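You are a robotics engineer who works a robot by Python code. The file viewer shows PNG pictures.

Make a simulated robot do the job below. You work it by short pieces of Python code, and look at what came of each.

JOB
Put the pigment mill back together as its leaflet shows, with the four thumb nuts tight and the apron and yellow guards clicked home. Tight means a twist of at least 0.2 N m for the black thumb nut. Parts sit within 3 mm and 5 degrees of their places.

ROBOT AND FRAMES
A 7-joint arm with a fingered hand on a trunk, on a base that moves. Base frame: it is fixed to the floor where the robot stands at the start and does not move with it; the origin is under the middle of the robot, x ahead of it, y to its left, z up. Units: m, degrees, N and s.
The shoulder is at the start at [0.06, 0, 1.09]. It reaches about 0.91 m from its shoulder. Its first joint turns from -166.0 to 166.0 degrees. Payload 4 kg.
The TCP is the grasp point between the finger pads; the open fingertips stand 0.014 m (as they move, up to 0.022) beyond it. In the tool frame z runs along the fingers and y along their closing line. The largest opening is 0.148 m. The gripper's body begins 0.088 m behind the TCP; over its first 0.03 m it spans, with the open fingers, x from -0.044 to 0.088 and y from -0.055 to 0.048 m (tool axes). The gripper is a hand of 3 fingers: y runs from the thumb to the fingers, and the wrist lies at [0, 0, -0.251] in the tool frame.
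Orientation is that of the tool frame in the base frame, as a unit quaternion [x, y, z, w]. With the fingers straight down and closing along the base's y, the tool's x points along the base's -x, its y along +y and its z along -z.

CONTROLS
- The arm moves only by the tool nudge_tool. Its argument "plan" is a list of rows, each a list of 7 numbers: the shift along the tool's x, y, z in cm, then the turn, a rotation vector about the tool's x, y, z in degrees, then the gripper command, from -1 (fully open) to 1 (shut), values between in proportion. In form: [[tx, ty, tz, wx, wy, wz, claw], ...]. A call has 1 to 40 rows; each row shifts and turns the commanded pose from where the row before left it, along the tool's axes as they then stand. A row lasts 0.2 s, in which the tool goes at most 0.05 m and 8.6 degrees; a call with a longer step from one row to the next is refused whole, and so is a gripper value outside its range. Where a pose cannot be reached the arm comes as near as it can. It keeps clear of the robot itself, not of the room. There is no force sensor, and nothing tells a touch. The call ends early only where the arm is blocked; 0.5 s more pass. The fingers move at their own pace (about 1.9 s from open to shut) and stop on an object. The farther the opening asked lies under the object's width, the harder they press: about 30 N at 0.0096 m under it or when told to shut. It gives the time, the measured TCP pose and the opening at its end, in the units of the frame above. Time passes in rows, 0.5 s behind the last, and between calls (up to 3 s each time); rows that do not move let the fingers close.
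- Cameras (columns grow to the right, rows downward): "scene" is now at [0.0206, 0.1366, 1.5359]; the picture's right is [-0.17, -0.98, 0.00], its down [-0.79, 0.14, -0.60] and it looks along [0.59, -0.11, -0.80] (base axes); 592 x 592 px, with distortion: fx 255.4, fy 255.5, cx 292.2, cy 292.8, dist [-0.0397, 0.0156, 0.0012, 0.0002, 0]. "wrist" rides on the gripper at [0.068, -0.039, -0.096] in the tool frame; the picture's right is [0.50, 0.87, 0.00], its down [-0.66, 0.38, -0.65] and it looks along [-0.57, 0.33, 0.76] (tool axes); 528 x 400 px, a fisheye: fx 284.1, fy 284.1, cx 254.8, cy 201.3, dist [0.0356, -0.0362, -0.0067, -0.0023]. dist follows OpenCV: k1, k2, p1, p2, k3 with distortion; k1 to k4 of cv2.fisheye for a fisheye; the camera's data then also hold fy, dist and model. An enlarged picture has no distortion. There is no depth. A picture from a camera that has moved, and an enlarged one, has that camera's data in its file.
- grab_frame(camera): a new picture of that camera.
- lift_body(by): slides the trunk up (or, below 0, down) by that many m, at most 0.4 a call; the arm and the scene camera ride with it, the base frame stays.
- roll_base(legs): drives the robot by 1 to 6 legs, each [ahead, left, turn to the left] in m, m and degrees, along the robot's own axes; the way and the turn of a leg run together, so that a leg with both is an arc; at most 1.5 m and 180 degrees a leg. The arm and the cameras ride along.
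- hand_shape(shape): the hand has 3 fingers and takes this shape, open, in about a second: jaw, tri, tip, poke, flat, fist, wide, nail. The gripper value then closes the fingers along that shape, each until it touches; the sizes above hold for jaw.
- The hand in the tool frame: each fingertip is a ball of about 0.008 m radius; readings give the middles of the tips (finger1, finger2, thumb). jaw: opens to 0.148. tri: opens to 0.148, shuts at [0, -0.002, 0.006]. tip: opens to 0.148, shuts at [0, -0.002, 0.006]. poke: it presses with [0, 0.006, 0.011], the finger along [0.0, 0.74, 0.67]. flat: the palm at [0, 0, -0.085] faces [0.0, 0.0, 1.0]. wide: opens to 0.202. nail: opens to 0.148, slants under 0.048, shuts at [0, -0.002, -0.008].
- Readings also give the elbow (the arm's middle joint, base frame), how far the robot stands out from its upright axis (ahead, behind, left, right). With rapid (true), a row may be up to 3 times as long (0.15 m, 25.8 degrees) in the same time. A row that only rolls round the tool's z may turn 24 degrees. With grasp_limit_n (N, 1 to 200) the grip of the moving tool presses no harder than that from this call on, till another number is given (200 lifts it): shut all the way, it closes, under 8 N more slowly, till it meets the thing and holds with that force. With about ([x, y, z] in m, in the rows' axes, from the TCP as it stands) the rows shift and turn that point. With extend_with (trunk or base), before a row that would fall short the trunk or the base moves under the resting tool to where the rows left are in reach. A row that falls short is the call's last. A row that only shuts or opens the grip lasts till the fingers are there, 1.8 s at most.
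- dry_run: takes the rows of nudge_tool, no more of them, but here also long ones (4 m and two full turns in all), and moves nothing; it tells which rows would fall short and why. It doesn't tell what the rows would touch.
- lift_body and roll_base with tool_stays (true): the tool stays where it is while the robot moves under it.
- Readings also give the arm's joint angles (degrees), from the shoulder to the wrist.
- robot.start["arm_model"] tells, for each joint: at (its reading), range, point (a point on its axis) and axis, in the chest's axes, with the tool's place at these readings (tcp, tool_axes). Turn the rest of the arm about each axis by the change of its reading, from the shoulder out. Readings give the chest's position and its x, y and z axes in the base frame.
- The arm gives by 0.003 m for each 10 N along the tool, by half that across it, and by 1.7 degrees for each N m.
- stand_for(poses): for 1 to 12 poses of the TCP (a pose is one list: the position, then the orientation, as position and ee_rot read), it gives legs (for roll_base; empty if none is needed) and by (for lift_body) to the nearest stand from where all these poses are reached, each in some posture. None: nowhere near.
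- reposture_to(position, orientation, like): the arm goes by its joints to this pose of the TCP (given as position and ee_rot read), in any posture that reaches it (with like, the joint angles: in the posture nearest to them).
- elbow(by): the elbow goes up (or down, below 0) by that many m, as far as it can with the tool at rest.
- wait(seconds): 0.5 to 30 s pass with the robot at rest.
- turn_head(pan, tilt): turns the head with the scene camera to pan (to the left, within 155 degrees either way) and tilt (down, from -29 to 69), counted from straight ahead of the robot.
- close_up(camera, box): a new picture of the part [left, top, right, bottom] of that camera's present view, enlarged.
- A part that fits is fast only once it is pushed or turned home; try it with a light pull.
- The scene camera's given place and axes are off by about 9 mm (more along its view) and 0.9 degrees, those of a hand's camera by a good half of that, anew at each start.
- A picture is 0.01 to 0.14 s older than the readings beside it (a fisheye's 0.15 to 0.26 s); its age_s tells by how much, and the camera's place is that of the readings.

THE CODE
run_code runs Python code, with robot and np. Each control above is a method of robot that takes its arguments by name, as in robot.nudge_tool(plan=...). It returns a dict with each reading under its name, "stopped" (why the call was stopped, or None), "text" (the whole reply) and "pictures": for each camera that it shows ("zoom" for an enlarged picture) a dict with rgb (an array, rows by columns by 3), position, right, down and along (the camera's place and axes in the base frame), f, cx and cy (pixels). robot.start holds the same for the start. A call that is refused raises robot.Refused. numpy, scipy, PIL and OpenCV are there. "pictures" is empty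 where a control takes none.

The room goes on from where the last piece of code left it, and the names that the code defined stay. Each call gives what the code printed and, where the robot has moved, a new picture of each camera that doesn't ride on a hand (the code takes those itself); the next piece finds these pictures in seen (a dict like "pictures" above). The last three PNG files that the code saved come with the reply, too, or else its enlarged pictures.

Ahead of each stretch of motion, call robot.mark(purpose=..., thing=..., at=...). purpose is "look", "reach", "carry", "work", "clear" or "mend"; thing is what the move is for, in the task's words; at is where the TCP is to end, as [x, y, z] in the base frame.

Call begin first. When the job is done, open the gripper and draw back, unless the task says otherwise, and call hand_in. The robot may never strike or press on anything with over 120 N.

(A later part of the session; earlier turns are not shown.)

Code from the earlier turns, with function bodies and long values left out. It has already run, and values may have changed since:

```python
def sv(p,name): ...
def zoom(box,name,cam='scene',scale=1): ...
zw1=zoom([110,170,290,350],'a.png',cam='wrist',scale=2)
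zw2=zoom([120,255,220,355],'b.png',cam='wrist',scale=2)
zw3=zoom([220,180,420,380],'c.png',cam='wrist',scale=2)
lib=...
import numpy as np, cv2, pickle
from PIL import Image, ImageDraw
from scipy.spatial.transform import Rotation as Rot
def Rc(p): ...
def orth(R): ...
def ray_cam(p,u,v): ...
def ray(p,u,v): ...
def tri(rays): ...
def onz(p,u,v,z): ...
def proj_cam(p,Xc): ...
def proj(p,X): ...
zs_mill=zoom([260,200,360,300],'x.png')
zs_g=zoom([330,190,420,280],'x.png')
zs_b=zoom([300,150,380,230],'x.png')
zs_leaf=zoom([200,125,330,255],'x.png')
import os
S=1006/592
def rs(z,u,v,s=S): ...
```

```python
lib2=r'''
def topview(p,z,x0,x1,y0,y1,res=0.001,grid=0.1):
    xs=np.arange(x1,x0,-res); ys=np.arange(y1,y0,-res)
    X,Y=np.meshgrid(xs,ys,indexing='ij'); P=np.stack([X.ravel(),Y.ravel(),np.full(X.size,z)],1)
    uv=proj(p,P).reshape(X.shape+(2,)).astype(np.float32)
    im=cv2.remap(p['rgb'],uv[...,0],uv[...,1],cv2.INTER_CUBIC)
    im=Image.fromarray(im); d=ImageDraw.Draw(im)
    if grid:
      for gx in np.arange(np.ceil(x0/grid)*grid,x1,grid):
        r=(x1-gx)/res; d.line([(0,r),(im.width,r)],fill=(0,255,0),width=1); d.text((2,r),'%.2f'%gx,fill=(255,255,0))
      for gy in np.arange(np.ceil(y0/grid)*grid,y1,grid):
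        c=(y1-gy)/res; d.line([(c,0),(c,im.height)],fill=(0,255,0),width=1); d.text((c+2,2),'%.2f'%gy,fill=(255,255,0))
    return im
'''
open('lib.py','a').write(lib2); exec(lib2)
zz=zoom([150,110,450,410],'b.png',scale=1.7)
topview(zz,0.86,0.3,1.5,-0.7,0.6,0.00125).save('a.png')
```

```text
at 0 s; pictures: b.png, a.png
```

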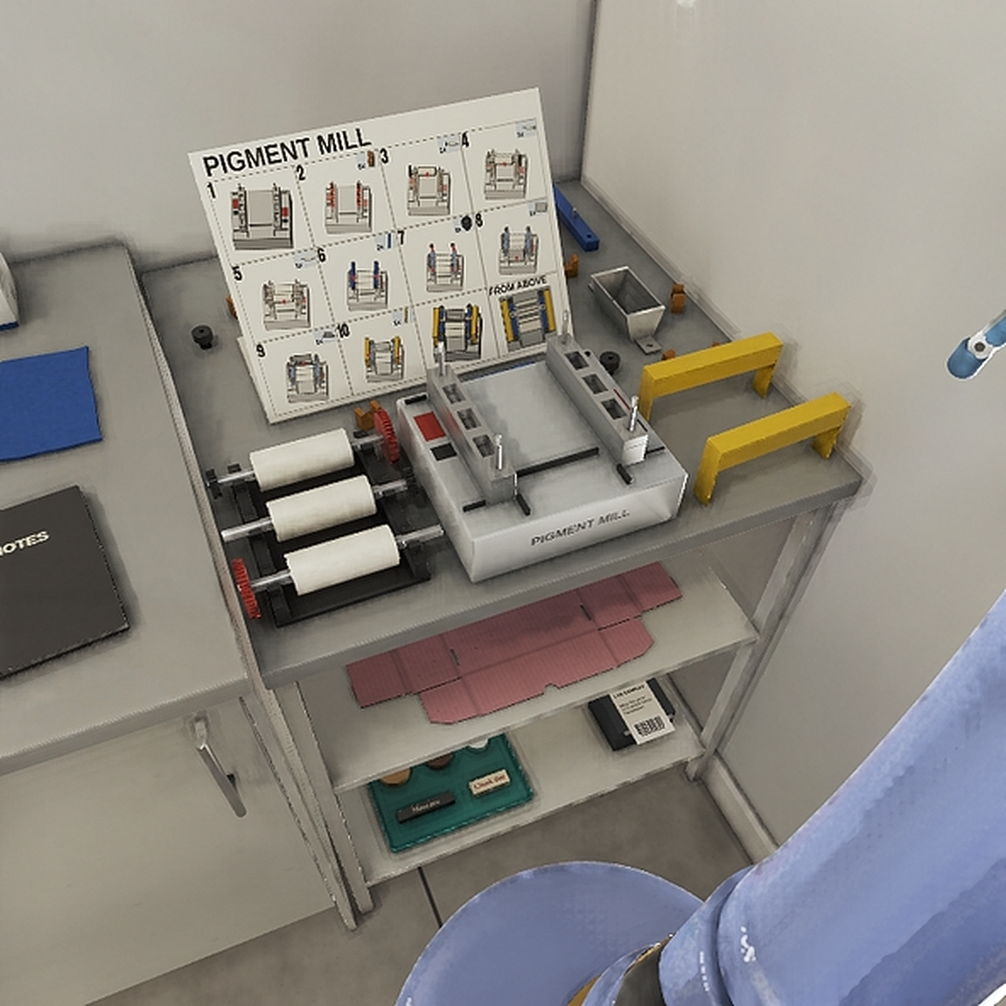

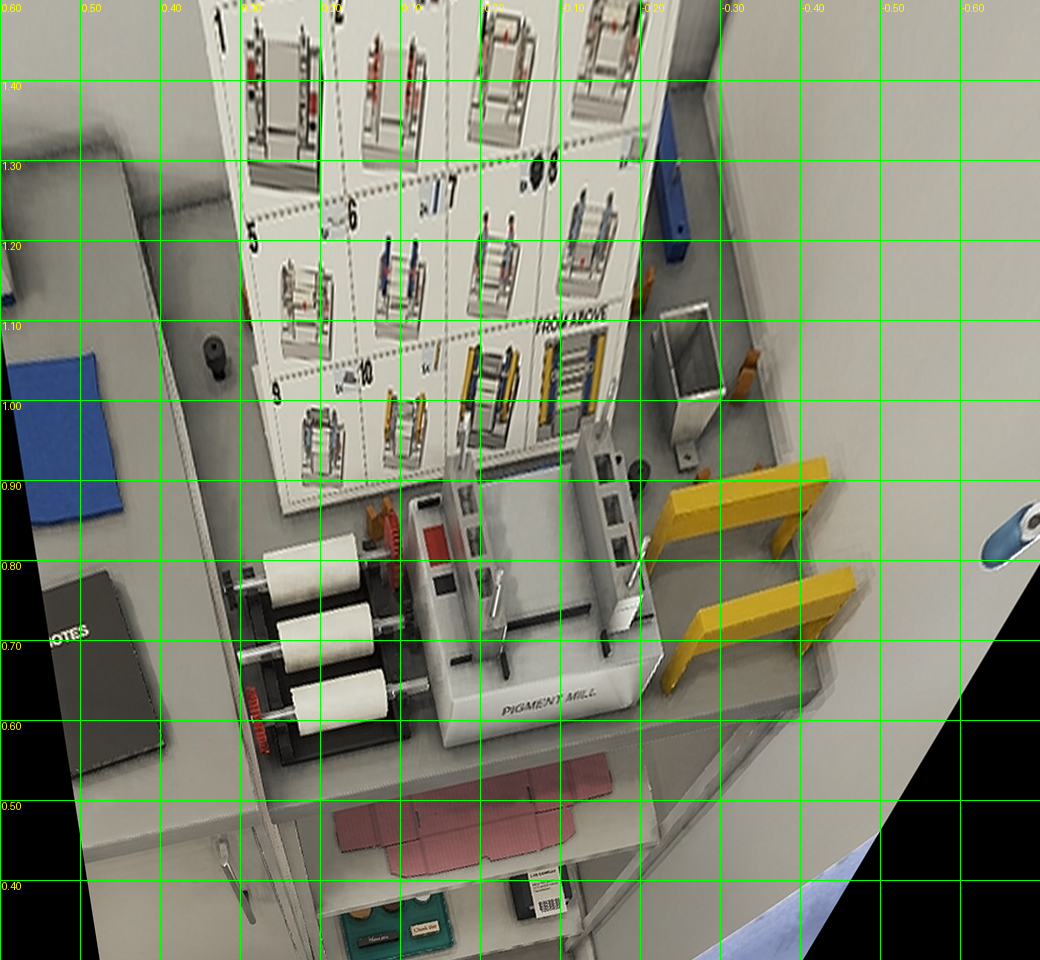

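```python
zA=zoom([280,0,528,200],'a.png',cam='wrist',scale=2)
zB=zoom([220,330,482,592],'b.png',scale=1.7)
p0=robot.start['pictures']['scene']
for z in [0.0,0.1,0.2,0.3,0.4,0.6,0.8,0.9]:
    print(z, onz(p0,325,368,z), onz(p0,258,470,z), onz(p0,440,520,z), onz(p0,335,440,z))
print('leg floor', onz(zz,360/1.7,915/1.7,0), onz(zz,692/1.7,778/1.7,0))
print(robot.stand_for(poses=[[1.22,-0.22,0.89,0,1,0,0]])['text'])
print(robot.stand_for(poses=[[0.9,-0.3,0.89,0,1,0,0],[0.62,0.2,0.9,0,1,0,0]])['text'])
```

```text
0.0 [ 0.5526 -0.1636  0.    ] [0.1004 0.2961 0.    ] [-0.2362 -0.5041  0.    ] [ 0.1615 -0.1184  0.    ]
0.1 [ 0.518 -0.144  0.1  ] [0.0952 0.2857 0.1   ] [-0.2195 -0.4624  0.1   ] [ 0.1524 -0.1018  0.1   ]
0.2 [ 0.4833 -0.1245  0.2   ] [0.09   0.2753 0.2   ] [-0.2028 -0.4207  0.2   ] [ 0.1432 -0.0852  0.2   ]
0.3 [ 0.4487 -0.1049  0.3   ] [0.0848 0.2649 0.3   ] [-0.186 -0.379  0.3  ] [ 0.134  -0.0686  0.3   ]
0.4 [ 0.414  -0.0854  0.4   ] [0.0796 0.2545 0.4   ] [-0.1693 -0.3373  0.4   ] [ 0.1248 -0.052   0.4   ]
0.6 [ 0.3448 -0.0463  0.6   ] [0.0692 0.2338 0.6   ] [-0.1359 -0.2538  0.6   ] [ 0.1065 -0.0188  0.6   ]
0.8 [ 0.2755 -0.0072  0.8   ] [0.0589 0.213  0.8   ] [-0.1024 -0.1704  0.8   ] [0.0881 0.0144 0.8   ]
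0.9 [0.2409 0.0123 0.9   ] [0.0537 0.2026 0.9   ] [-0.0857 -0.1287  0.9   ] [0.0789 0.031  0.9   ]
leg floor [0.5281 0.2617 0.    ] [ 0.6827 -0.4195  0.    ]
legs: None
by: None
legs: [[0.3, -0.15, 0.0]]
by: 0.0
at 0 s; pictures: scene, a.png, b.png
```

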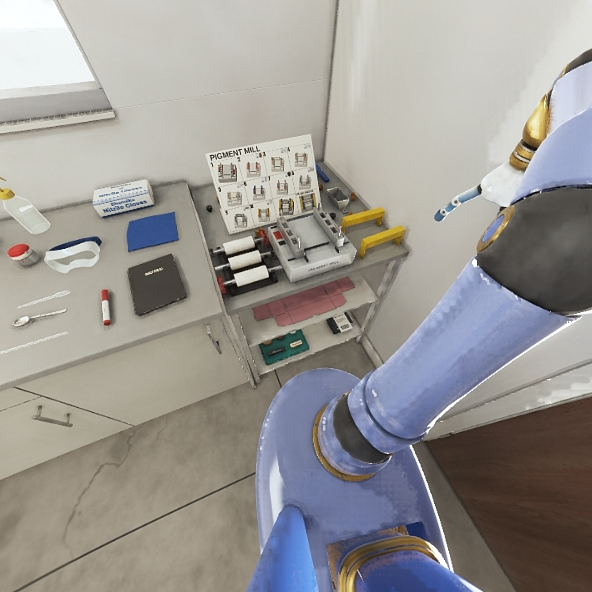

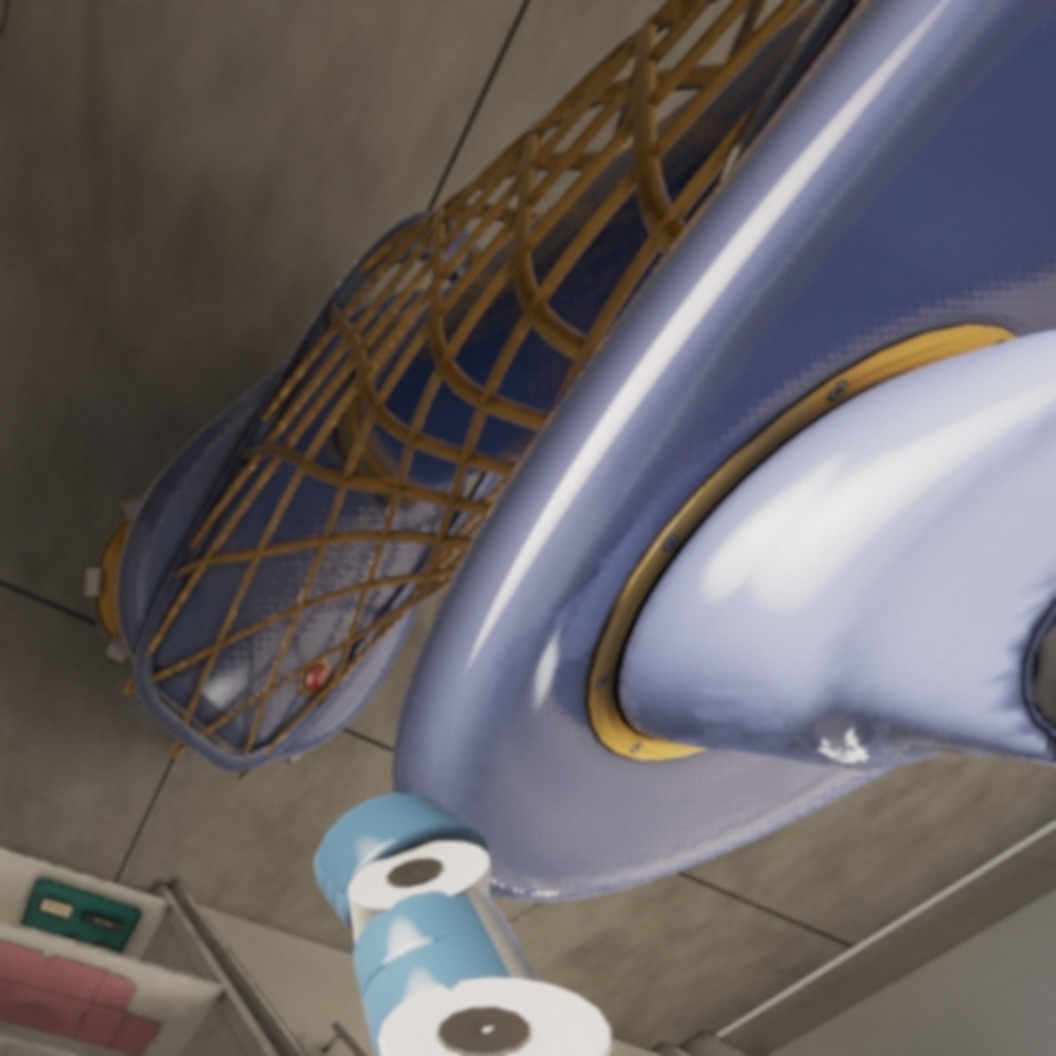

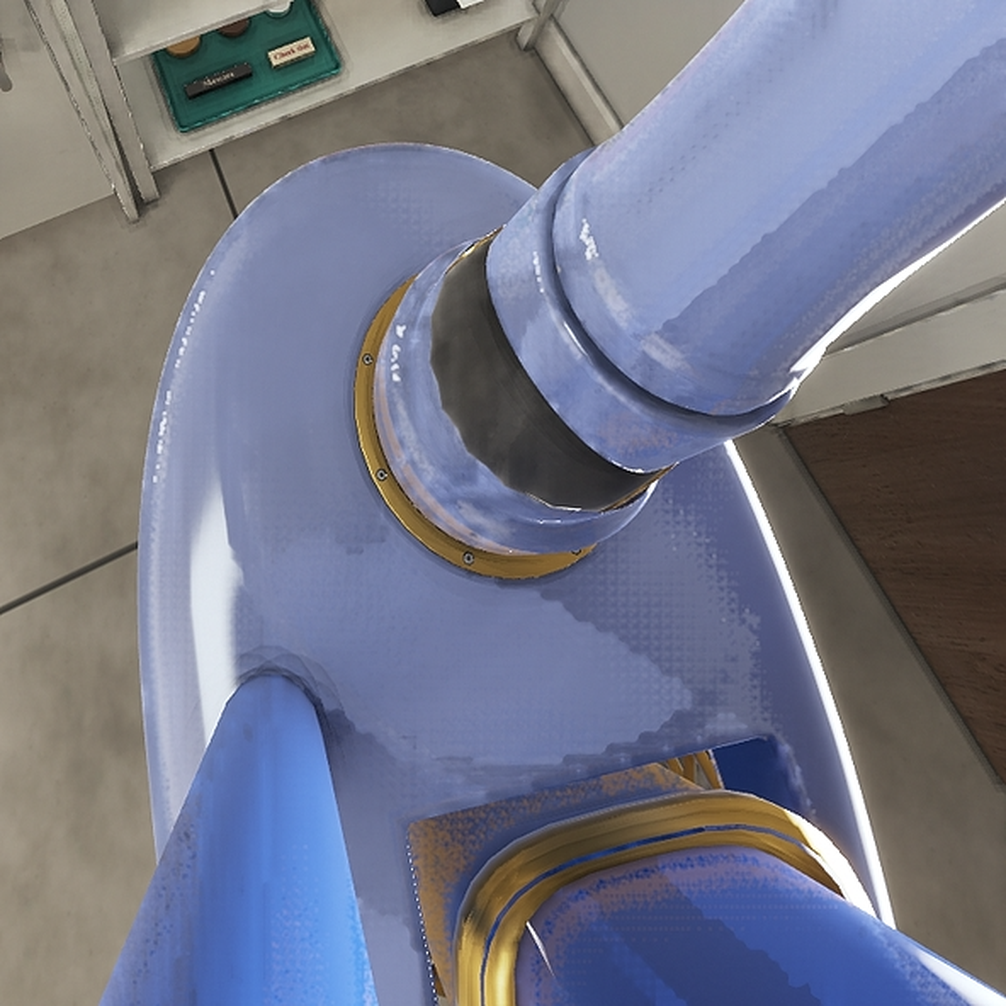

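```python
for z in [0.0,0.05,0.1,0.2,0.3]:
    print(z,'wheel',onz(zA,85/2,583/2,z),'nose',onz(zA,240/2,772/2,z),onz(zA,130/2,690/2,z),onz(zA,330/2,740/2,z), 'side',onz(zA,410/2,215/2,z))
print('platform nose',[onz(zA,520/2,898/2,z) for z in (0.85,0.9,0.93)])
lib3=r'''
class Arm:
    def __init__(s,m):
        s.q0=np.array(m['at']); s.P=np.array(m['point']); s.A=np.array(m['axis']); s.A/=np.linalg.norm(s.A,axis=1)[:,None]
        s.tcp=np.array(m['tcp']); s.R=orth(np.array(m['tool_axes']).T); s.rng=np.array(m['range'])
    def fk(s,q,full=False):
        R=np.eye(3); t=np.zeros(3); pts=[]; axs=[]
        for i in range(7):
            pts.append(R@s.P[i]+t); axs.append(R@s.A[i])
            Ri=Rot.from_rotvec(s.A[i]*np.radians(q[i]-s.q0[i])).as_matrix(); ti=s.P[i]-Ri@s.P[i]
            t=R@ti+t; R=R@Ri
        if full: return R@s.tcp+t,R@s.R,np.array(pts),np.array(axs)
        return R@s.tcp+t,R@s.R
'''
open('lib.py','a').write(lib3); exec(lib3)
arm=Arm(robot.start['arm_model'])
for q4 in [2,10,20,30,45,60]:
    p,R,pts,ax=arm.fk([0,0,0,q4,0,0,0],True); print(q4,p,np.linalg.norm(pts[5]-pts[1]),pts[3],pts[5],pts[6])
print(arm.fk([0,0,0,0,0,0,0],True))
zC=zoom([280,0,400,100],'a.png',cam='wrist',scale=2)
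```

```text
0.0 wheel [ 0.1351 -0.2446  0.    ] nose [0.2107 0.2546 0.    ] [ 0.2192 -0.0648  0.    ] [0.0662 0.3792 0.    ] side [-0.3924 -0.0739  0.    ]
0.05 wheel [ 0.1406 -0.2488  0.05  ] nose [0.2132 0.2311 0.05  ] [ 0.2214 -0.0759  0.05  ] [0.0744 0.3509 0.05  ] side [-0.3666 -0.0847  0.05  ]
0.1 wheel [ 0.1461 -0.253   0.1   ] nose [0.2158 0.2075 0.1   ] [ 0.2237 -0.0871  0.1   ] [0.0826 0.3226 0.1   ] side [-0.3407 -0.0955  0.1   ]
0.2 wheel [ 0.1571 -0.2615  0.2   ] nose [0.221  0.1605 0.2   ] [ 0.2282 -0.1094  0.2   ] [0.0989 0.2659 0.2   ] side [-0.2889 -0.1171  0.2   ]
0.3 wheel [ 0.1681 -0.2699  0.3   ] nose [0.2261 0.1135 0.3   ] [ 0.2327 -0.1317  0.3   ] [0.1152 0.2093 0.3   ] side [-0.2371 -0.1388  0.3   ]
platform nose [array([0.1971, 0.1605, 0.85  ]), array([0.2062, 0.1026, 0.9   ]), array([0.2116, 0.0678, 0.93  ])]
2 [0.08   0.0001 0.9118] 0.661140359995855 [0.0965 0.     0.3368] [0.0713 0.     0.6612] [0.0737 0.0001 0.7312]
10 [0.1602 0.0001 0.9085] 0.6638165998082961 [0.0965 0.     0.3368] [0.1167 0.     0.6616] [0.1288 0.0001 0.7305]
20 [0.2585 0.0001 0.8887] 0.6626157758110829 [0.0965 0.     0.3368] [0.1728 0.     0.6531] [0.1967 0.0001 0.7189]
30 [0.3519 0.0001 0.8522] 0.6563740400667568 [0.0965 0.     0.3368] [0.2266 0.     0.6351] [0.2615 0.0001 0.6957]
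45 [0.4766 0.0001 0.7686] 0.6376741879810177 [0.0965 0.     0.3368] [0.2993 0.     0.5913] [0.3488 0.0001 0.6408]
60 [0.5754 0.0001 0.6555] 0.608068603855674 [0.0965 0.     0.3368] [0.3583 0.     0.5301] [0.4189 0.0001 0.5651]
(array([0.0599, 0.0001, 0.9109]), array([[ 0.    , -1.    , -0.    ],
       [ 1.    ,  0.    ,  0.0001],
       [-0.0001, -0.    ,  1.    ]]), array([[ 0.06  ,  0.    , -0.1617],
       [ 0.06  ,  0.    ,  0.0002],
       [ 0.06  ,  0.    ,  0.1011],
       [ 0.0965,  0.    ,  0.3368],
       [ 0.06  , -0.    ,  0.4403],
       [ 0.06  ,  0.    ,  0.6602],
       [ 0.0599,  0.0001,  0.7302]]), array([[ 0.    ,  0.    , -1.    ],
       [-0.0001,  1.    ,  0.    ],
       [ 0.    ,  0.    ,  1.    ],
       [-0.    ,  1.    , -0.    ],
       [ 0.0001,  0.0001,  1.    ],
       [ 0.    ,  1.    , -0.0001],
       [-0.    ,  0.0001,  1.    ]]))
at 0 s; pictures: a.png
```

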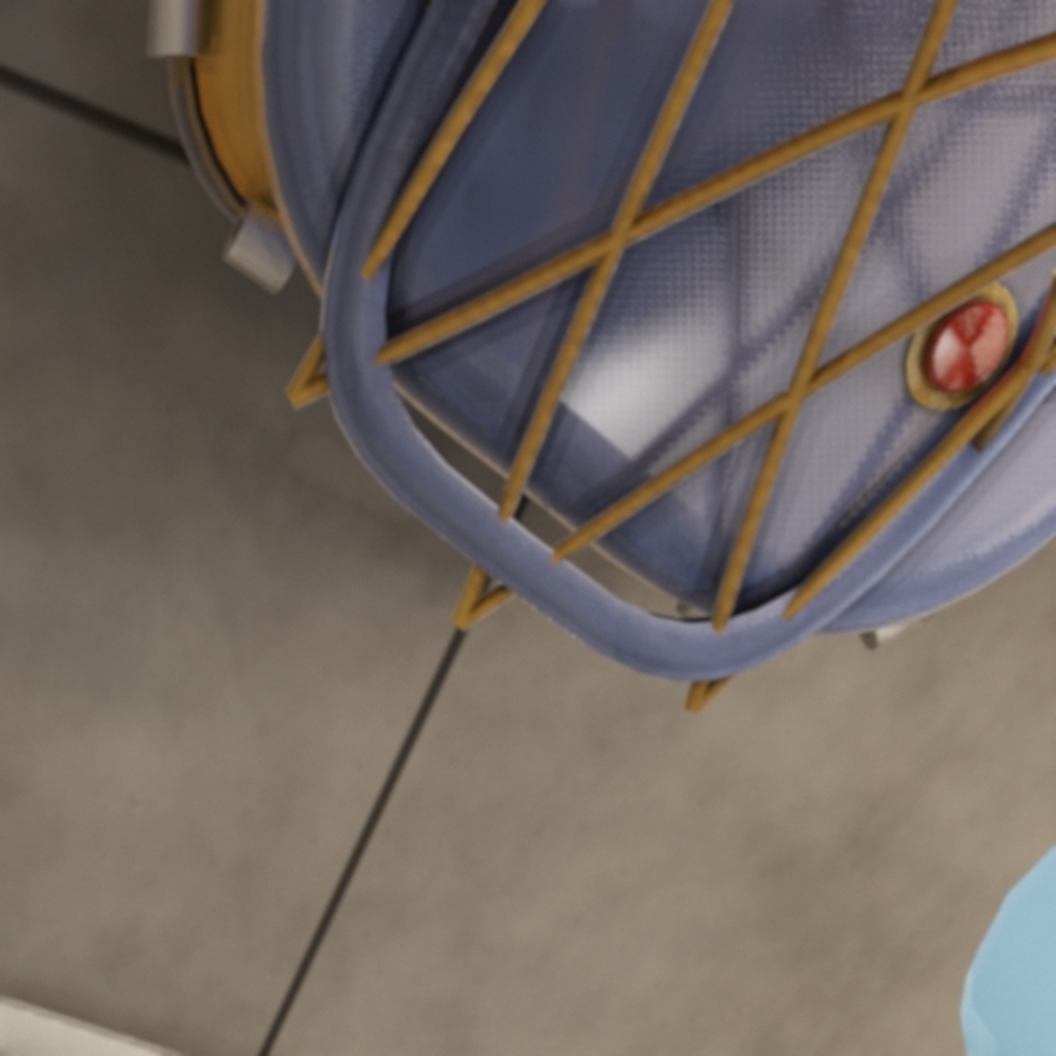

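```python
S=1006/592
def oz(z,u,v,h,s=S): return onz(z,(u+.5)/s-.5,(v+.5)/s-.5,h)
for h in (0.85,0.86,0.87):
    a=oz(zz,264,675,h); b=oz(zz,862,478,h); c=oz(zz,581,181,h); d=oz(zz,141,272,h)
    print(h,a,b,c,d,np.degrees(np.arctan2(*(c-b)[[1,0]])),np.degrees(np.arctan2(*(a-b)[[1,0]]))-90)
th=np.radians(11.5); 
def uv(P,th=th): 
    P=np.array(P); return np.array([P[0]*np.cos(th)+P[1]*np.sin(th),-P[0]*np.sin(th)+P[1]*np.cos(th),P[2]])
for n,(u,v,h) in dict(FL=(264,675,.86),FR=(862,478,.86),BR=(581,181,.86),BL=(141,272,.86),skirt1=(700,775,0),skirt2=(760,860,0),legL=(365,912,0),legR=(692,780,0),counterF=(247,680,.9),counterB=(128,247,.9),cab=(352,928,0),leafTR=(538,88,1.125),leafTL=(190,154,1.125),leafBL=(270,422,.87)).items():
    print(n,uv(oz(zz,u,v,h)))
for n,(u,v) in dict(door1=(425,442),door2=(470,515),door3=(515,590)).items(): print(n,uv(onz(p0,u,v,0)))
print('counter',uv(tri([rs(zz,88,347),rs(zw3,620,720,2)])[0]),uv(tri([rs(zz,102,441),rs(zw3,756,628,2)])[0]))
print('leaf BR',uv(oz(zw2,862,241,.87,2)),'wall foot',uv(oz(zw2,225,660,.86,2)),uv(oz(zw1,190,100,.86,2)))
```

```text
0.85 [0.4944 0.2637 0.85  ] [ 0.6498 -0.4341  0.85  ] [ 1.4054 -0.2876  0.85  ] [1.2484 0.4275 0.85  ] 10.967399751596833 12.559755560582659
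0.86 [0.4875 0.2619 0.86  ] [ 0.6407 -0.4257  0.86  ] [ 1.3852 -0.2814  0.86  ] [1.2305 0.4233 0.86  ] 10.967399751596831 12.559755560582673
0.87 [0.4806 0.26   0.87  ] [ 0.6315 -0.4174  0.87  ] [ 1.365  -0.2753  0.87  ] [1.2126 0.419  0.87  ] 10.96739975159684 12.559755560582659
FL [0.5299 0.1594 0.86  ]
FR [ 0.5429 -0.5449  0.86  ]
BR [ 1.3013 -0.552   0.86  ]
BL [1.2902 0.1694 0.86  ]
skirt1 [ 0.5853 -0.5654  0.    ]
skirt2 [ 0.3908 -0.5799  0.    ]
legL [0.5716 0.1415 0.    ]
legR [ 0.5817 -0.5448  0.    ]
counterF [0.5017 0.1731 0.9   ]
counterB [1.2895 0.1752 0.9   ]
cab [ 0.5529  0.1715 -0.    ]
leafTR [ 1.0316 -0.3361  1.125 ]
leafTL [1.0144 0.0736 1.125 ]
leafBL [0.8789 0.0705 0.87  ]
door1 [-0.0526 -0.5866  0.    ]
door2 [-0.3692 -0.5878  0.    ]
door3 [-0.6005 -0.5813  0.    ]
counter [1.0045 0.2467 0.9356] [0.8381 0.2513 0.9308]
leaf BR [ 0.8781 -0.3364  0.87  ] wall foot [ 1.2952 -0.5316  0.86  ] [ 0.6076 -0.5461  0.86  ]
at 0 s; pictures: none, as the robot has not moved
```

```python
lib4=r'''
TH=np.radians(11.5)
def Rz(a): return Rot.from_euler('z',a,degrees=True).as_matrix()
def Rv(ax,a): 
    ax=np.array(ax,float); return Rot.from_rotvec(ax/np.linalg.norm(ax)*np.radians(a)).as_matrix()
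RC=Rz(np.degrees(TH))          # cart frame -> base frame
def B(p): return RC@np.array(p,float)
def C(p): return np.array(p,float)@RC
def Rq(q): return Rot.from_quat(q).as_matrix()
ST={}   # last readings
LOG=[]
def upd(r):
    for k,v in r.items():
        if k not in('pictures','text','arm_model'): ST[k]=v
    return r
def pose():  # measured, cart frame
    return C(ST['position']), RC.T@Rq(ST['ee_rot'])
def show():
    p,R=pose()
    print('t',ST['t'],'stopped',ST.get('stopped'),'p',p,'z',R[:,2],'y',R[:,1],'w',ST['width'],ST['shape'])
    print('  q',ST['joint angles'],'elbow',C(ST['elbow']),'tips',ST['fingertips'])
SN={}
def snap(name,cam,box=None):
    r=robot.grab_frame(camera=cam) if box is None else robot.close_up(camera=cam,box=[int(round(b)) for b in box])
    z=dict(r['pictures'][cam if box is None else 'zoom']); z['cam']=cam; z['st']=dict(ST); z['name']=name; z['box']=box
    SN[name]=z; return z
def save(z,fn,w=1000):
    im=Image.fromarray(z['rgb']) if isinstance(z,dict) else z
    s=w/im.width; im.resize((w,int(round(im.height*s))),Image.LANCZOS).save(fn); return s
def mkR(tilt,taz,caz):
    """tool orientation in cart frame: straight down with the camera at azimuth caz (deg from +u toward +v), then fingers tilted by tilt toward azimuth taz"""
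    xa=np.radians(caz-30.0)   # tool x azimuth
    x=np.array([np.cos(xa),np.sin(xa),0]); z=np.array([0,0,-1.]); R=np.stack([x,np.cross(z,x),z],1)
    d=np.array([np.cos(np.radians(taz)),np.sin(np.radians(taz)),0])
    return Rv(np.cross(z,d),tilt)@R if tilt else R
'''
open('lib.py','a').write(lib4); exec(lib4)
upd(robot.start); show()
R=mkR(0,0,60); print(R@np.array([0.068,-0.039,-0.096]))
i=0
for x in (185,255,325):
    for y in (125,180,230):
        snap('s0_%d'%i,'scene',[x,y,x+98,y+98]); i+=1
i=0
for x in (115,190,265,340):
    for y in (160,235,310):
        snap('w0_%d'%i,'wrist',[x,y,x+88,y+88]); i+=1
snap('w0','wrist'); snap('s0','scene')
print(SN['s0_0']['f'],SN['w0_4']['f'])
save(SN['s0_5'],'a.png')
```

```text
t 0.0 stopped None p [ 0.2756 -0.3778  1.1967] z [ 0.  0. -1.] y [0.2013 0.9795 0.    ] w 0.1479 jaw
  q [69.8, 12.4, 27.3, 78.9, -5.6, 90.0, -133.0] elbow [ 0.0894 -0.1131  1.4127] tips [[0.0706, 0.0406, 0.0063], [-0.071, 0.0417, 0.0056], [0.0, -0.0821, 0.0061]]
[0.0394 0.0678 0.096 ]
1490.9 1540.5
at 0 s; pictures: a.png
```

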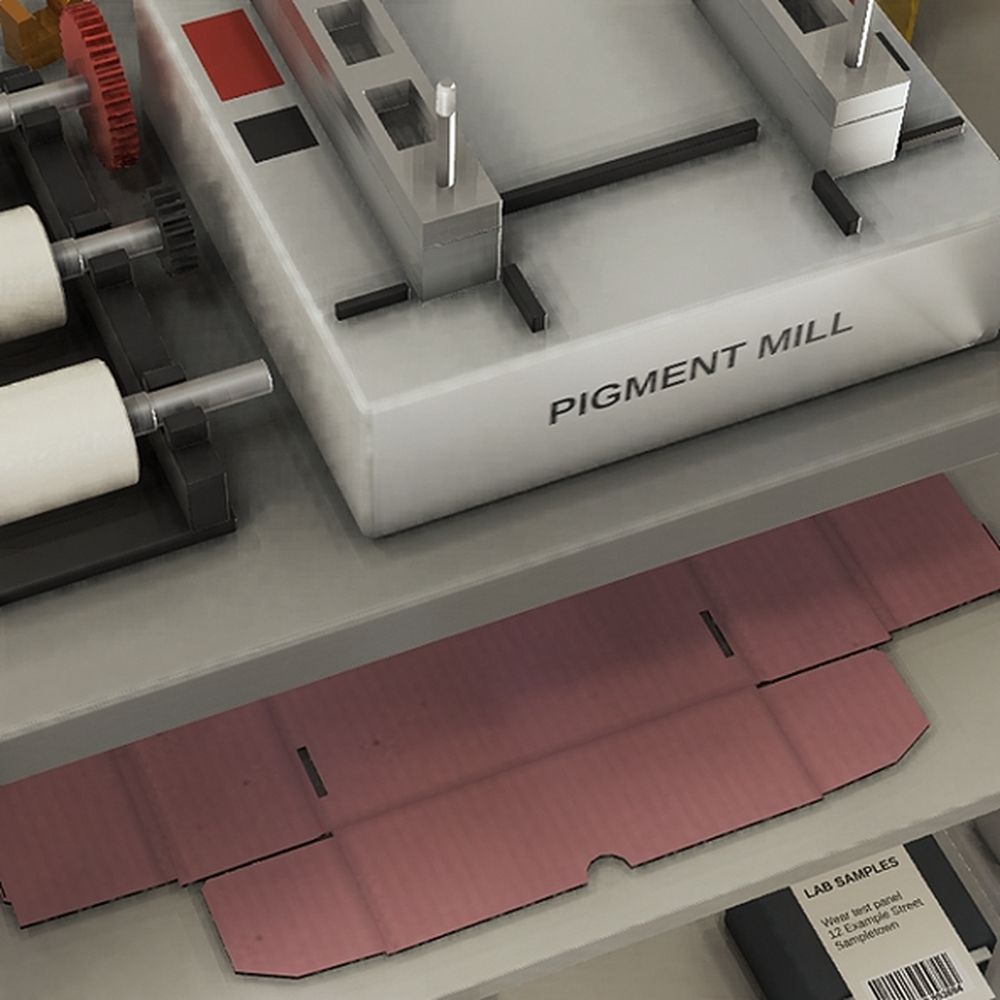

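```python
lib5=r'''
from scipy.spatial.transform import Slerp
WMAX=0.148
def gv(w): return float(np.clip(1-2*w/WMAX,-1,1))
CMD={}
def sync():
    CMD['p'],CMD['R']=pose()
def W(p=None,R=None,w=None,v=0.2,om=38.,T=0.0): return dict(p=p,R=R,w=w,v=v,om=om,T=T)
def samples(wps,sm=0.3,start=None):
    p,R,w=start if start is not None else (CMD['p'],CMD['R'],CMD['w'])
    dt=0.01; P=[np.array(p)]; Q=[Rot.from_matrix(R).as_quat()]; Wd=[w]
    for k in wps:
        p2=np.array(p if k['p'] is None else k['p'],float); R2=R if k['R'] is None else k['R']; w2=w if k['w'] is None else k['w']
        rv=Rot.from_matrix(R.T@R2).as_rotvec()
        T=max(np.linalg.norm(p2-p)/k['v'],np.degrees(np.linalg.norm(rv))/k['om'],k['T'],dt)
        n=int(np.ceil(T/dt))
        for i in range(1,n+1):
            s=i/n; P.append(p+(p2-p)*s); q=Rot.from_matrix(R@Rot.from_rotvec(rv*s).as_matrix()).as_quat()
            Q.append(q if q@Q[-1]>0 else -q); Wd.append(w+(w2-w)*s)
        p,R,w=p2,R2,w2
    A=np.hstack([np.array(P),np.array(Q),np.array(Wd)[:,None]])
    m=max(1,int(sm/dt))
    if m>1:
        A=np.vstack([np.repeat(A[:1],m-1,0),A,np.repeat(A[-1:],m-1,0)])
        A=np.stack([np.convolve(A[:,j],np.ones(m)/m,'valid') for j in range(8)],1)
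    n=max(1,int(np.ceil((len(A)-1)*dt/0.2-1e-6)))
    idx=np.linspace(0,len(A)-1,n+1)
    A=np.stack([np.interp(idx,np.arange(len(A)),A[:,j]) for j in range(8)],1)
    return [(a[:3],Rq(a[3:7]),a[7]) for a in A]
def rows_of(S,about=None):
    rows=[]
    for (p0,R0,_),(p1,R1,w1) in zip(S[:-1],S[1:]):
        rows.append([float(x) for x in np.r_[100*(R0.T@(p1-p0)),np.degrees(Rot.from_matrix(R0.T@R1).as_rotvec()),gv(w1)]])
    return rows
def dry(wps,**k):
    rows=rows_of(samples(wps,**k)); r=robot.dry_run(plan=rows[:40]); print(len(rows),'rows:',r['text'])
def run_rows(rows,**kw):
    r=upd(robot.nudge_tool(plan=rows,**kw)); LOG.append((rows,kw,r['text'])); return r
def go(wps,sm=0.3,quiet=False,**kw):
    S=samples(wps,sm); rows=rows_of(S)
    for i in range(0,len(rows),40):
        r=run_rows(rows[i:i+40],**kw)
        CMD['p'],CMD['R'],CMD['w']=S[min(i+40,len(rows))]
        if r['stopped']: print('STOPPED',r['text']); break
    rep(quiet); return r
def rep(quiet=False):
    p,R=pose()
    print('err mm',1000*(p-CMD['p']),'deg',np.degrees(Rot.from_matrix(R@CMD['R'].T).as_rotvec()))
    if not quiet: show()
def mark(purpose,thing,p): robot.mark(purpose=purpose,thing=thing,at=[float(x) for x in B(p)])
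def chest():
    return C(ST['chest position']), RC.T@np.array(ST['chest axes']).T
def ik(p,R,q0,ch=None,iters=60):
    cp,cR=chest() if ch is None else ch
    pl=cR.T@(p-cp); Rl=cR.T@R; q=np.array(q0,float)
    for it in range(iters):
        pp,RR,pts,ax=arm.fk(q,True)
        e=np.r_[pl-pp,0.3*Rot.from_matrix(Rl@RR.T).as_rotvec()]
        if np.linalg.norm(e)<2e-5: break
        J=np.vstack([np.cross(ax,pp-pts).T,0.3*ax.T])
        dq=J.T@np.linalg.solve(J@J.T+1e-4*np.eye(6),e); dq*=min(1,0.3/np.abs(dq).max())
        q=np.clip(q+np.degrees(dq),arm.rng[:,0],arm.rng[:,1])
    return q,np.linalg.norm(e)
def track(S,q0=None,ch=None):
    q=np.array(ST['joint angles'] if q0 is None else q0,float); out=[]
    for p,R,w in S:
        q,e=ik(p,R,q,ch); out.append((q,e))
    return out
def legs_to(u,v,head):
    x,y,h=ST['robot x, y, heading']; t=B([u,v,0]); d=Rz(-h)@(t-np.array([x,y,0])); ph=np.radians(head+np.degrees(TH)-h)
    V=np.eye(2) if abs(ph)<1e-6 else np.array([[np.sin(ph),-(1-np.cos(ph))],[1-np.cos(ph),np.sin(ph)]])/ph
    a=np.linalg.solve(V,d[:2]); return [[float(a[0]),float(a[1]),float(np.degrees(ph))]]
'''
open('lib.py','a').write(lib5); exec(lib5)
sync(); CMD['w']=WMAX
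# final look pose in the cart frame from stand (0.25,-0.19); the same arm pose is taken before the drive
Rl=mkR(50,0,25); pl=np.array([1.0,-0.27,1.29])
rel=pl-np.array([0.25,-0.19,0]); p1=C(rel); R1=RC.T@Rl
print(p1,R1, 'cam final',pl+Rl@np.array([0.068,-0.039,-0.096]),Rl@np.array([-0.57,0.33,0.76]))
pm=(CMD['p']+p1)/2+np.array([0,0,0.0]); Rm=RC.T@mkR(22,0,118)
wp=[W(pm,Rm),W(p1,R1)]
for q,e in track(samples(wp))[::3]: print(q,round(e,4))
dry(wp)
print(legs_to(0.25,-0.19,0))
```

```text
[ 0.719  -0.2279  1.29  ] [[ 0.6101 -0.2535  0.7507]
 [-0.2131 -0.965  -0.1527]
 [ 0.7631 -0.0668 -0.6428]] cam final [ 0.9722 -0.2371  1.4062] [ 0.1987 -0.2791 -0.9455]
[  69.8717   12.4448   27.2395   79.1841   -5.6564   89.7183 -133.0362] 0.0
[  65.9437   14.1419   26.9897   75.6809   -2.0812   90.7145 -113.365 ] 0.0
[ 60.7559  15.1628  26.3025  72.8613   2.2512  88.8194 -87.4303] 0.0
[ 54.9768  15.2745  25.3774  71.5257   4.7184  84.0888 -61.1558] 0.0
[ 47.7293  15.5092  24.1192  70.2099   3.8168  78.145  -33.5868] 0.0
[41.3392 18.2461 22.8138 65.9132  4.3481 74.639  -8.1359] 0.0
[36.6638 20.9831 21.3896 62.5325  7.9044 69.5098 14.3886] 0.0
[30.7325 22.7291 18.9168 61.0358  9.3336 61.4335 37.8073] 0.0
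[22.3098 24.84   14.3115 58.9035  7.2431 52.7827 63.7444] 0.0
[13.9193 27.8076  8.4971 54.77    3.1405 48.0924 85.7676] 0.0
27 rows: every row is in reach
fingertips at the last pose, as now bent (base frame): [[0.798, -0.126, 1.339], [0.707, -0.114, 1.23], [0.759, 0.002, 1.293]]
[[0.2683436387779092, -0.165837802970405, 11.4]]
at 0 s; pictures: scene
```

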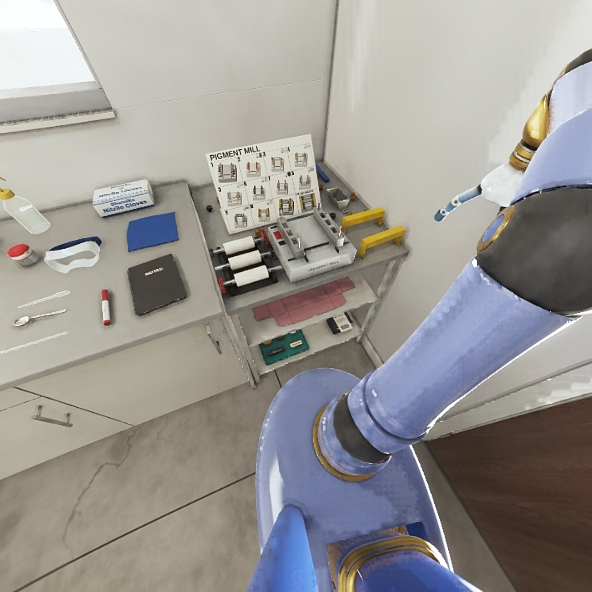

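```python
Rl=mkR(50,0,18); R1=RC.T@Rl; Rm=RC.T@mkR(22,0,114)
mark('look','parts hidden behind the leaflet',p1)
go([W(pm,Rm,om=42),W(p1,R1,om=42)])
print(ST['stands out'],ST['chest position'])
def tiles(name,cam,xs,ys,sz):
    i=0
    for x in xs:
        for y in ys:
            snap('%s_%d'%(name,i),cam,[x,y,x+sz,y+sz]); i+=1
save(snap('w1','wrist'),'a.png')
save(snap('w1z','wrist',[120,50,400,330]),'b.png')
```

```text
err mm [-0.372   0.1777  1.3   ] deg [ 0.0677  0.2861 -0.2718]
t 5.5 stopped None p [ 0.7186 -0.2277  1.2913] z [ 0.7467 -0.1555 -0.6467] y [-0.3312 -0.9301 -0.1587] w 0.1479 jaw
  q [11.5, 28.1, 4.5, 53.7, 5.7, 49.1, 91.9] elbow [ 0.237  -0.0822  1.3688] tips [[0.0706, 0.0406, 0.0063], [-0.071, 0.0417, 0.0056], [0.0, -0.0821, 0.0061]]
[0.807, 0.285, 0.325, 0.261] [0.0004, 0.0007, 1.0908]
at 6 s; pictures: scene, a.png, b.png
```

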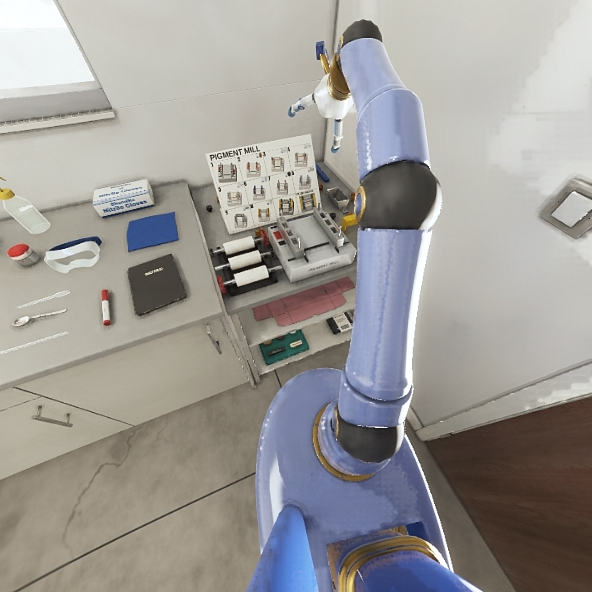

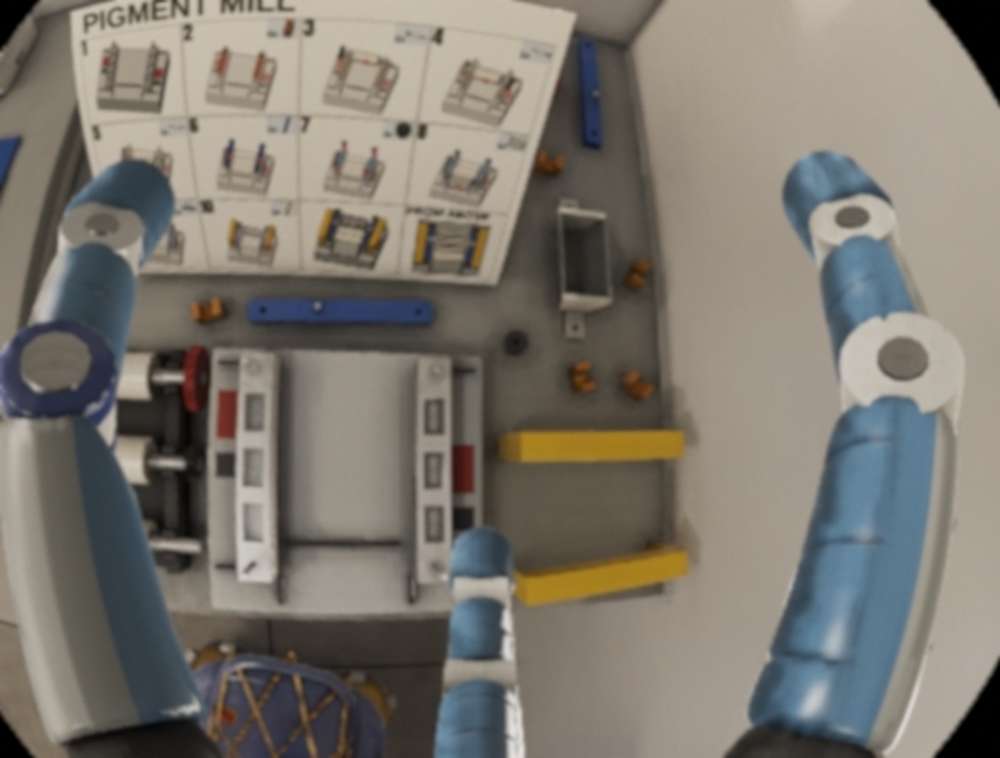

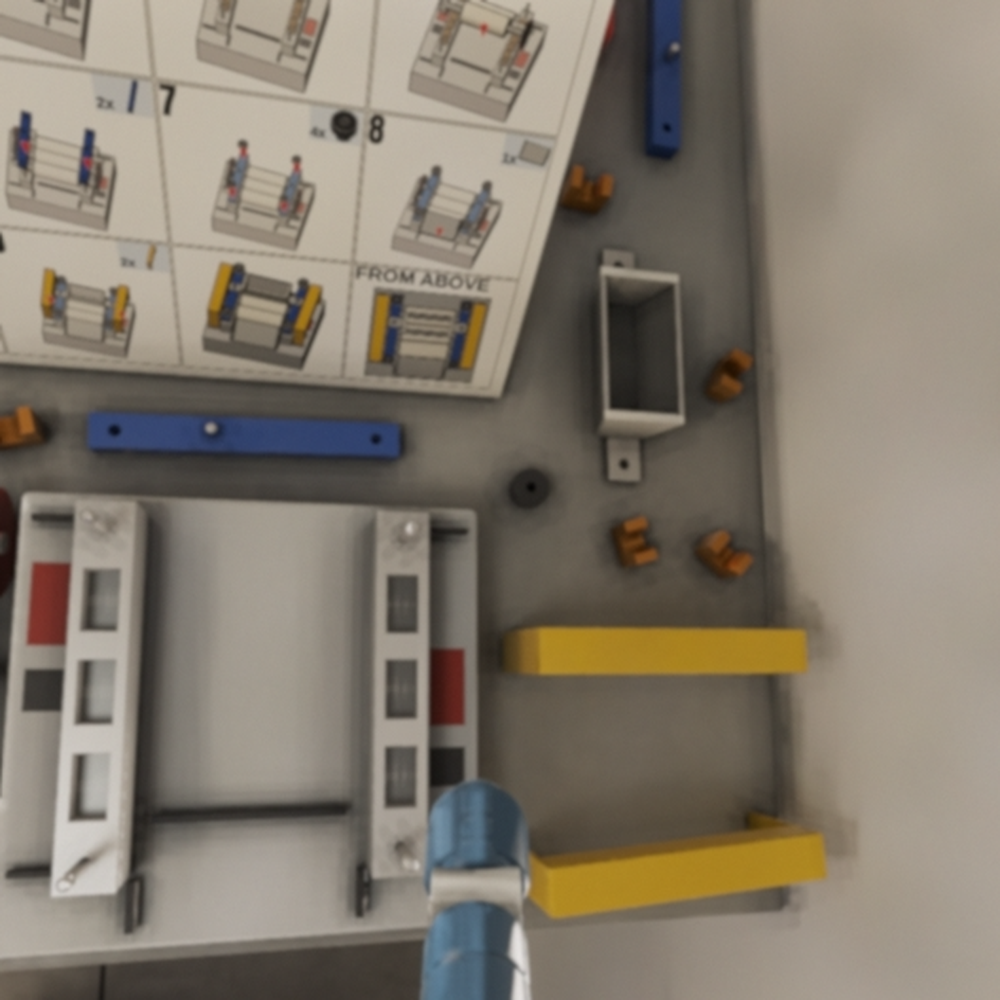

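```python
tiles('w1','wrist',(40,110,180,250,300),(10,80,150,220,260),88)
snap('s1','scene'); save(snap('s1h','scene',[280,15,420,155]),'c.png')
for z in (0.0,0.1,0.3): print([C(onz(SN['w1'],u*.528,v*.528,z)) for u,v in ((215,645),(290,652),(395,700))])
save(snap('w1b','wrist',[80,310,230,400]),'b.png')
lg=legs_to(0.25,-0.22,0); print(lg)
mark('look','parts hidden behind the leaflet',[1.0,-0.30,1.29])
r=upd(robot.roll_base(legs=lg)); print(r['text']); sync(); show()
print(C(ST['chest position']))
save(snap('w2','wrist'),'a.png')
```

```text
[array([0.1606, 0.1871, 0.    ]), array([ 0.1527, -0.0197,  0.    ]), array([ 0.0056, -0.2967,  0.    ])]
[array([0.1988, 0.1598, 0.1   ]), array([ 0.1915, -0.0323,  0.1   ]), array([ 0.0548, -0.2897,  0.1   ])]
[array([0.2753, 0.1051, 0.3   ]), array([ 0.2691, -0.0577,  0.3   ]), array([ 0.1533, -0.2757,  0.3   ])]
[[0.27132815179881953, -0.19573876740843518, 11.4]]
t: 8.0
position: [1.0407, -0.0975, 1.2896]
ee_rot: [0.908, -0.007, 0.411, -0.084]
width: 0.1479
shape: jaw
fingertips: [[0.0706, 0.0406, 0.0063], [-0.071, 0.0417, 0.0056], [0.0, -0.0821, 0.0061]]
joint angles: [11.5, 28.0, 4.5, 53.8, 5.7, 49.1, 91.7]
elbow: [0.538, -0.1519, 1.3718]
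trunk travel left (down, up): [-0.525, 0.065]
robot x, y, heading: [0.288, -0.1695, 11.2]
stands out: [0.808, 0.322, 0.324, 0.308]
chest position: [0.2897, -0.1663, 1.0911]
chest axes: [[0.9806, 0.1959, -0.001], [-0.1959, 0.9806, 0.0003], [0.0011, -0.0001, 1.0]]
head pan, tilt: [-10.1, 53.0]
t 8.0 stopped None p [ 1.0004 -0.303   1.2896] z [ 0.7614 -0.0052 -0.6482] y [-0.1414 -0.9772 -0.1582] w 0.1479 jaw
  q [11.5, 28.0, 4.5, 53.8, 5.7, 49.1, 91.7] elbow [ 0.4969 -0.2561  1.3718] tips [[0.0706, 0.0406, 0.0063], [-0.071, 0.0417, 0.0056], [0.0, -0.0821, 0.0061]]
[ 0.2507 -0.2207  1.0911]
at 8 s; pictures: scene, c.png, b.png, a.png
```

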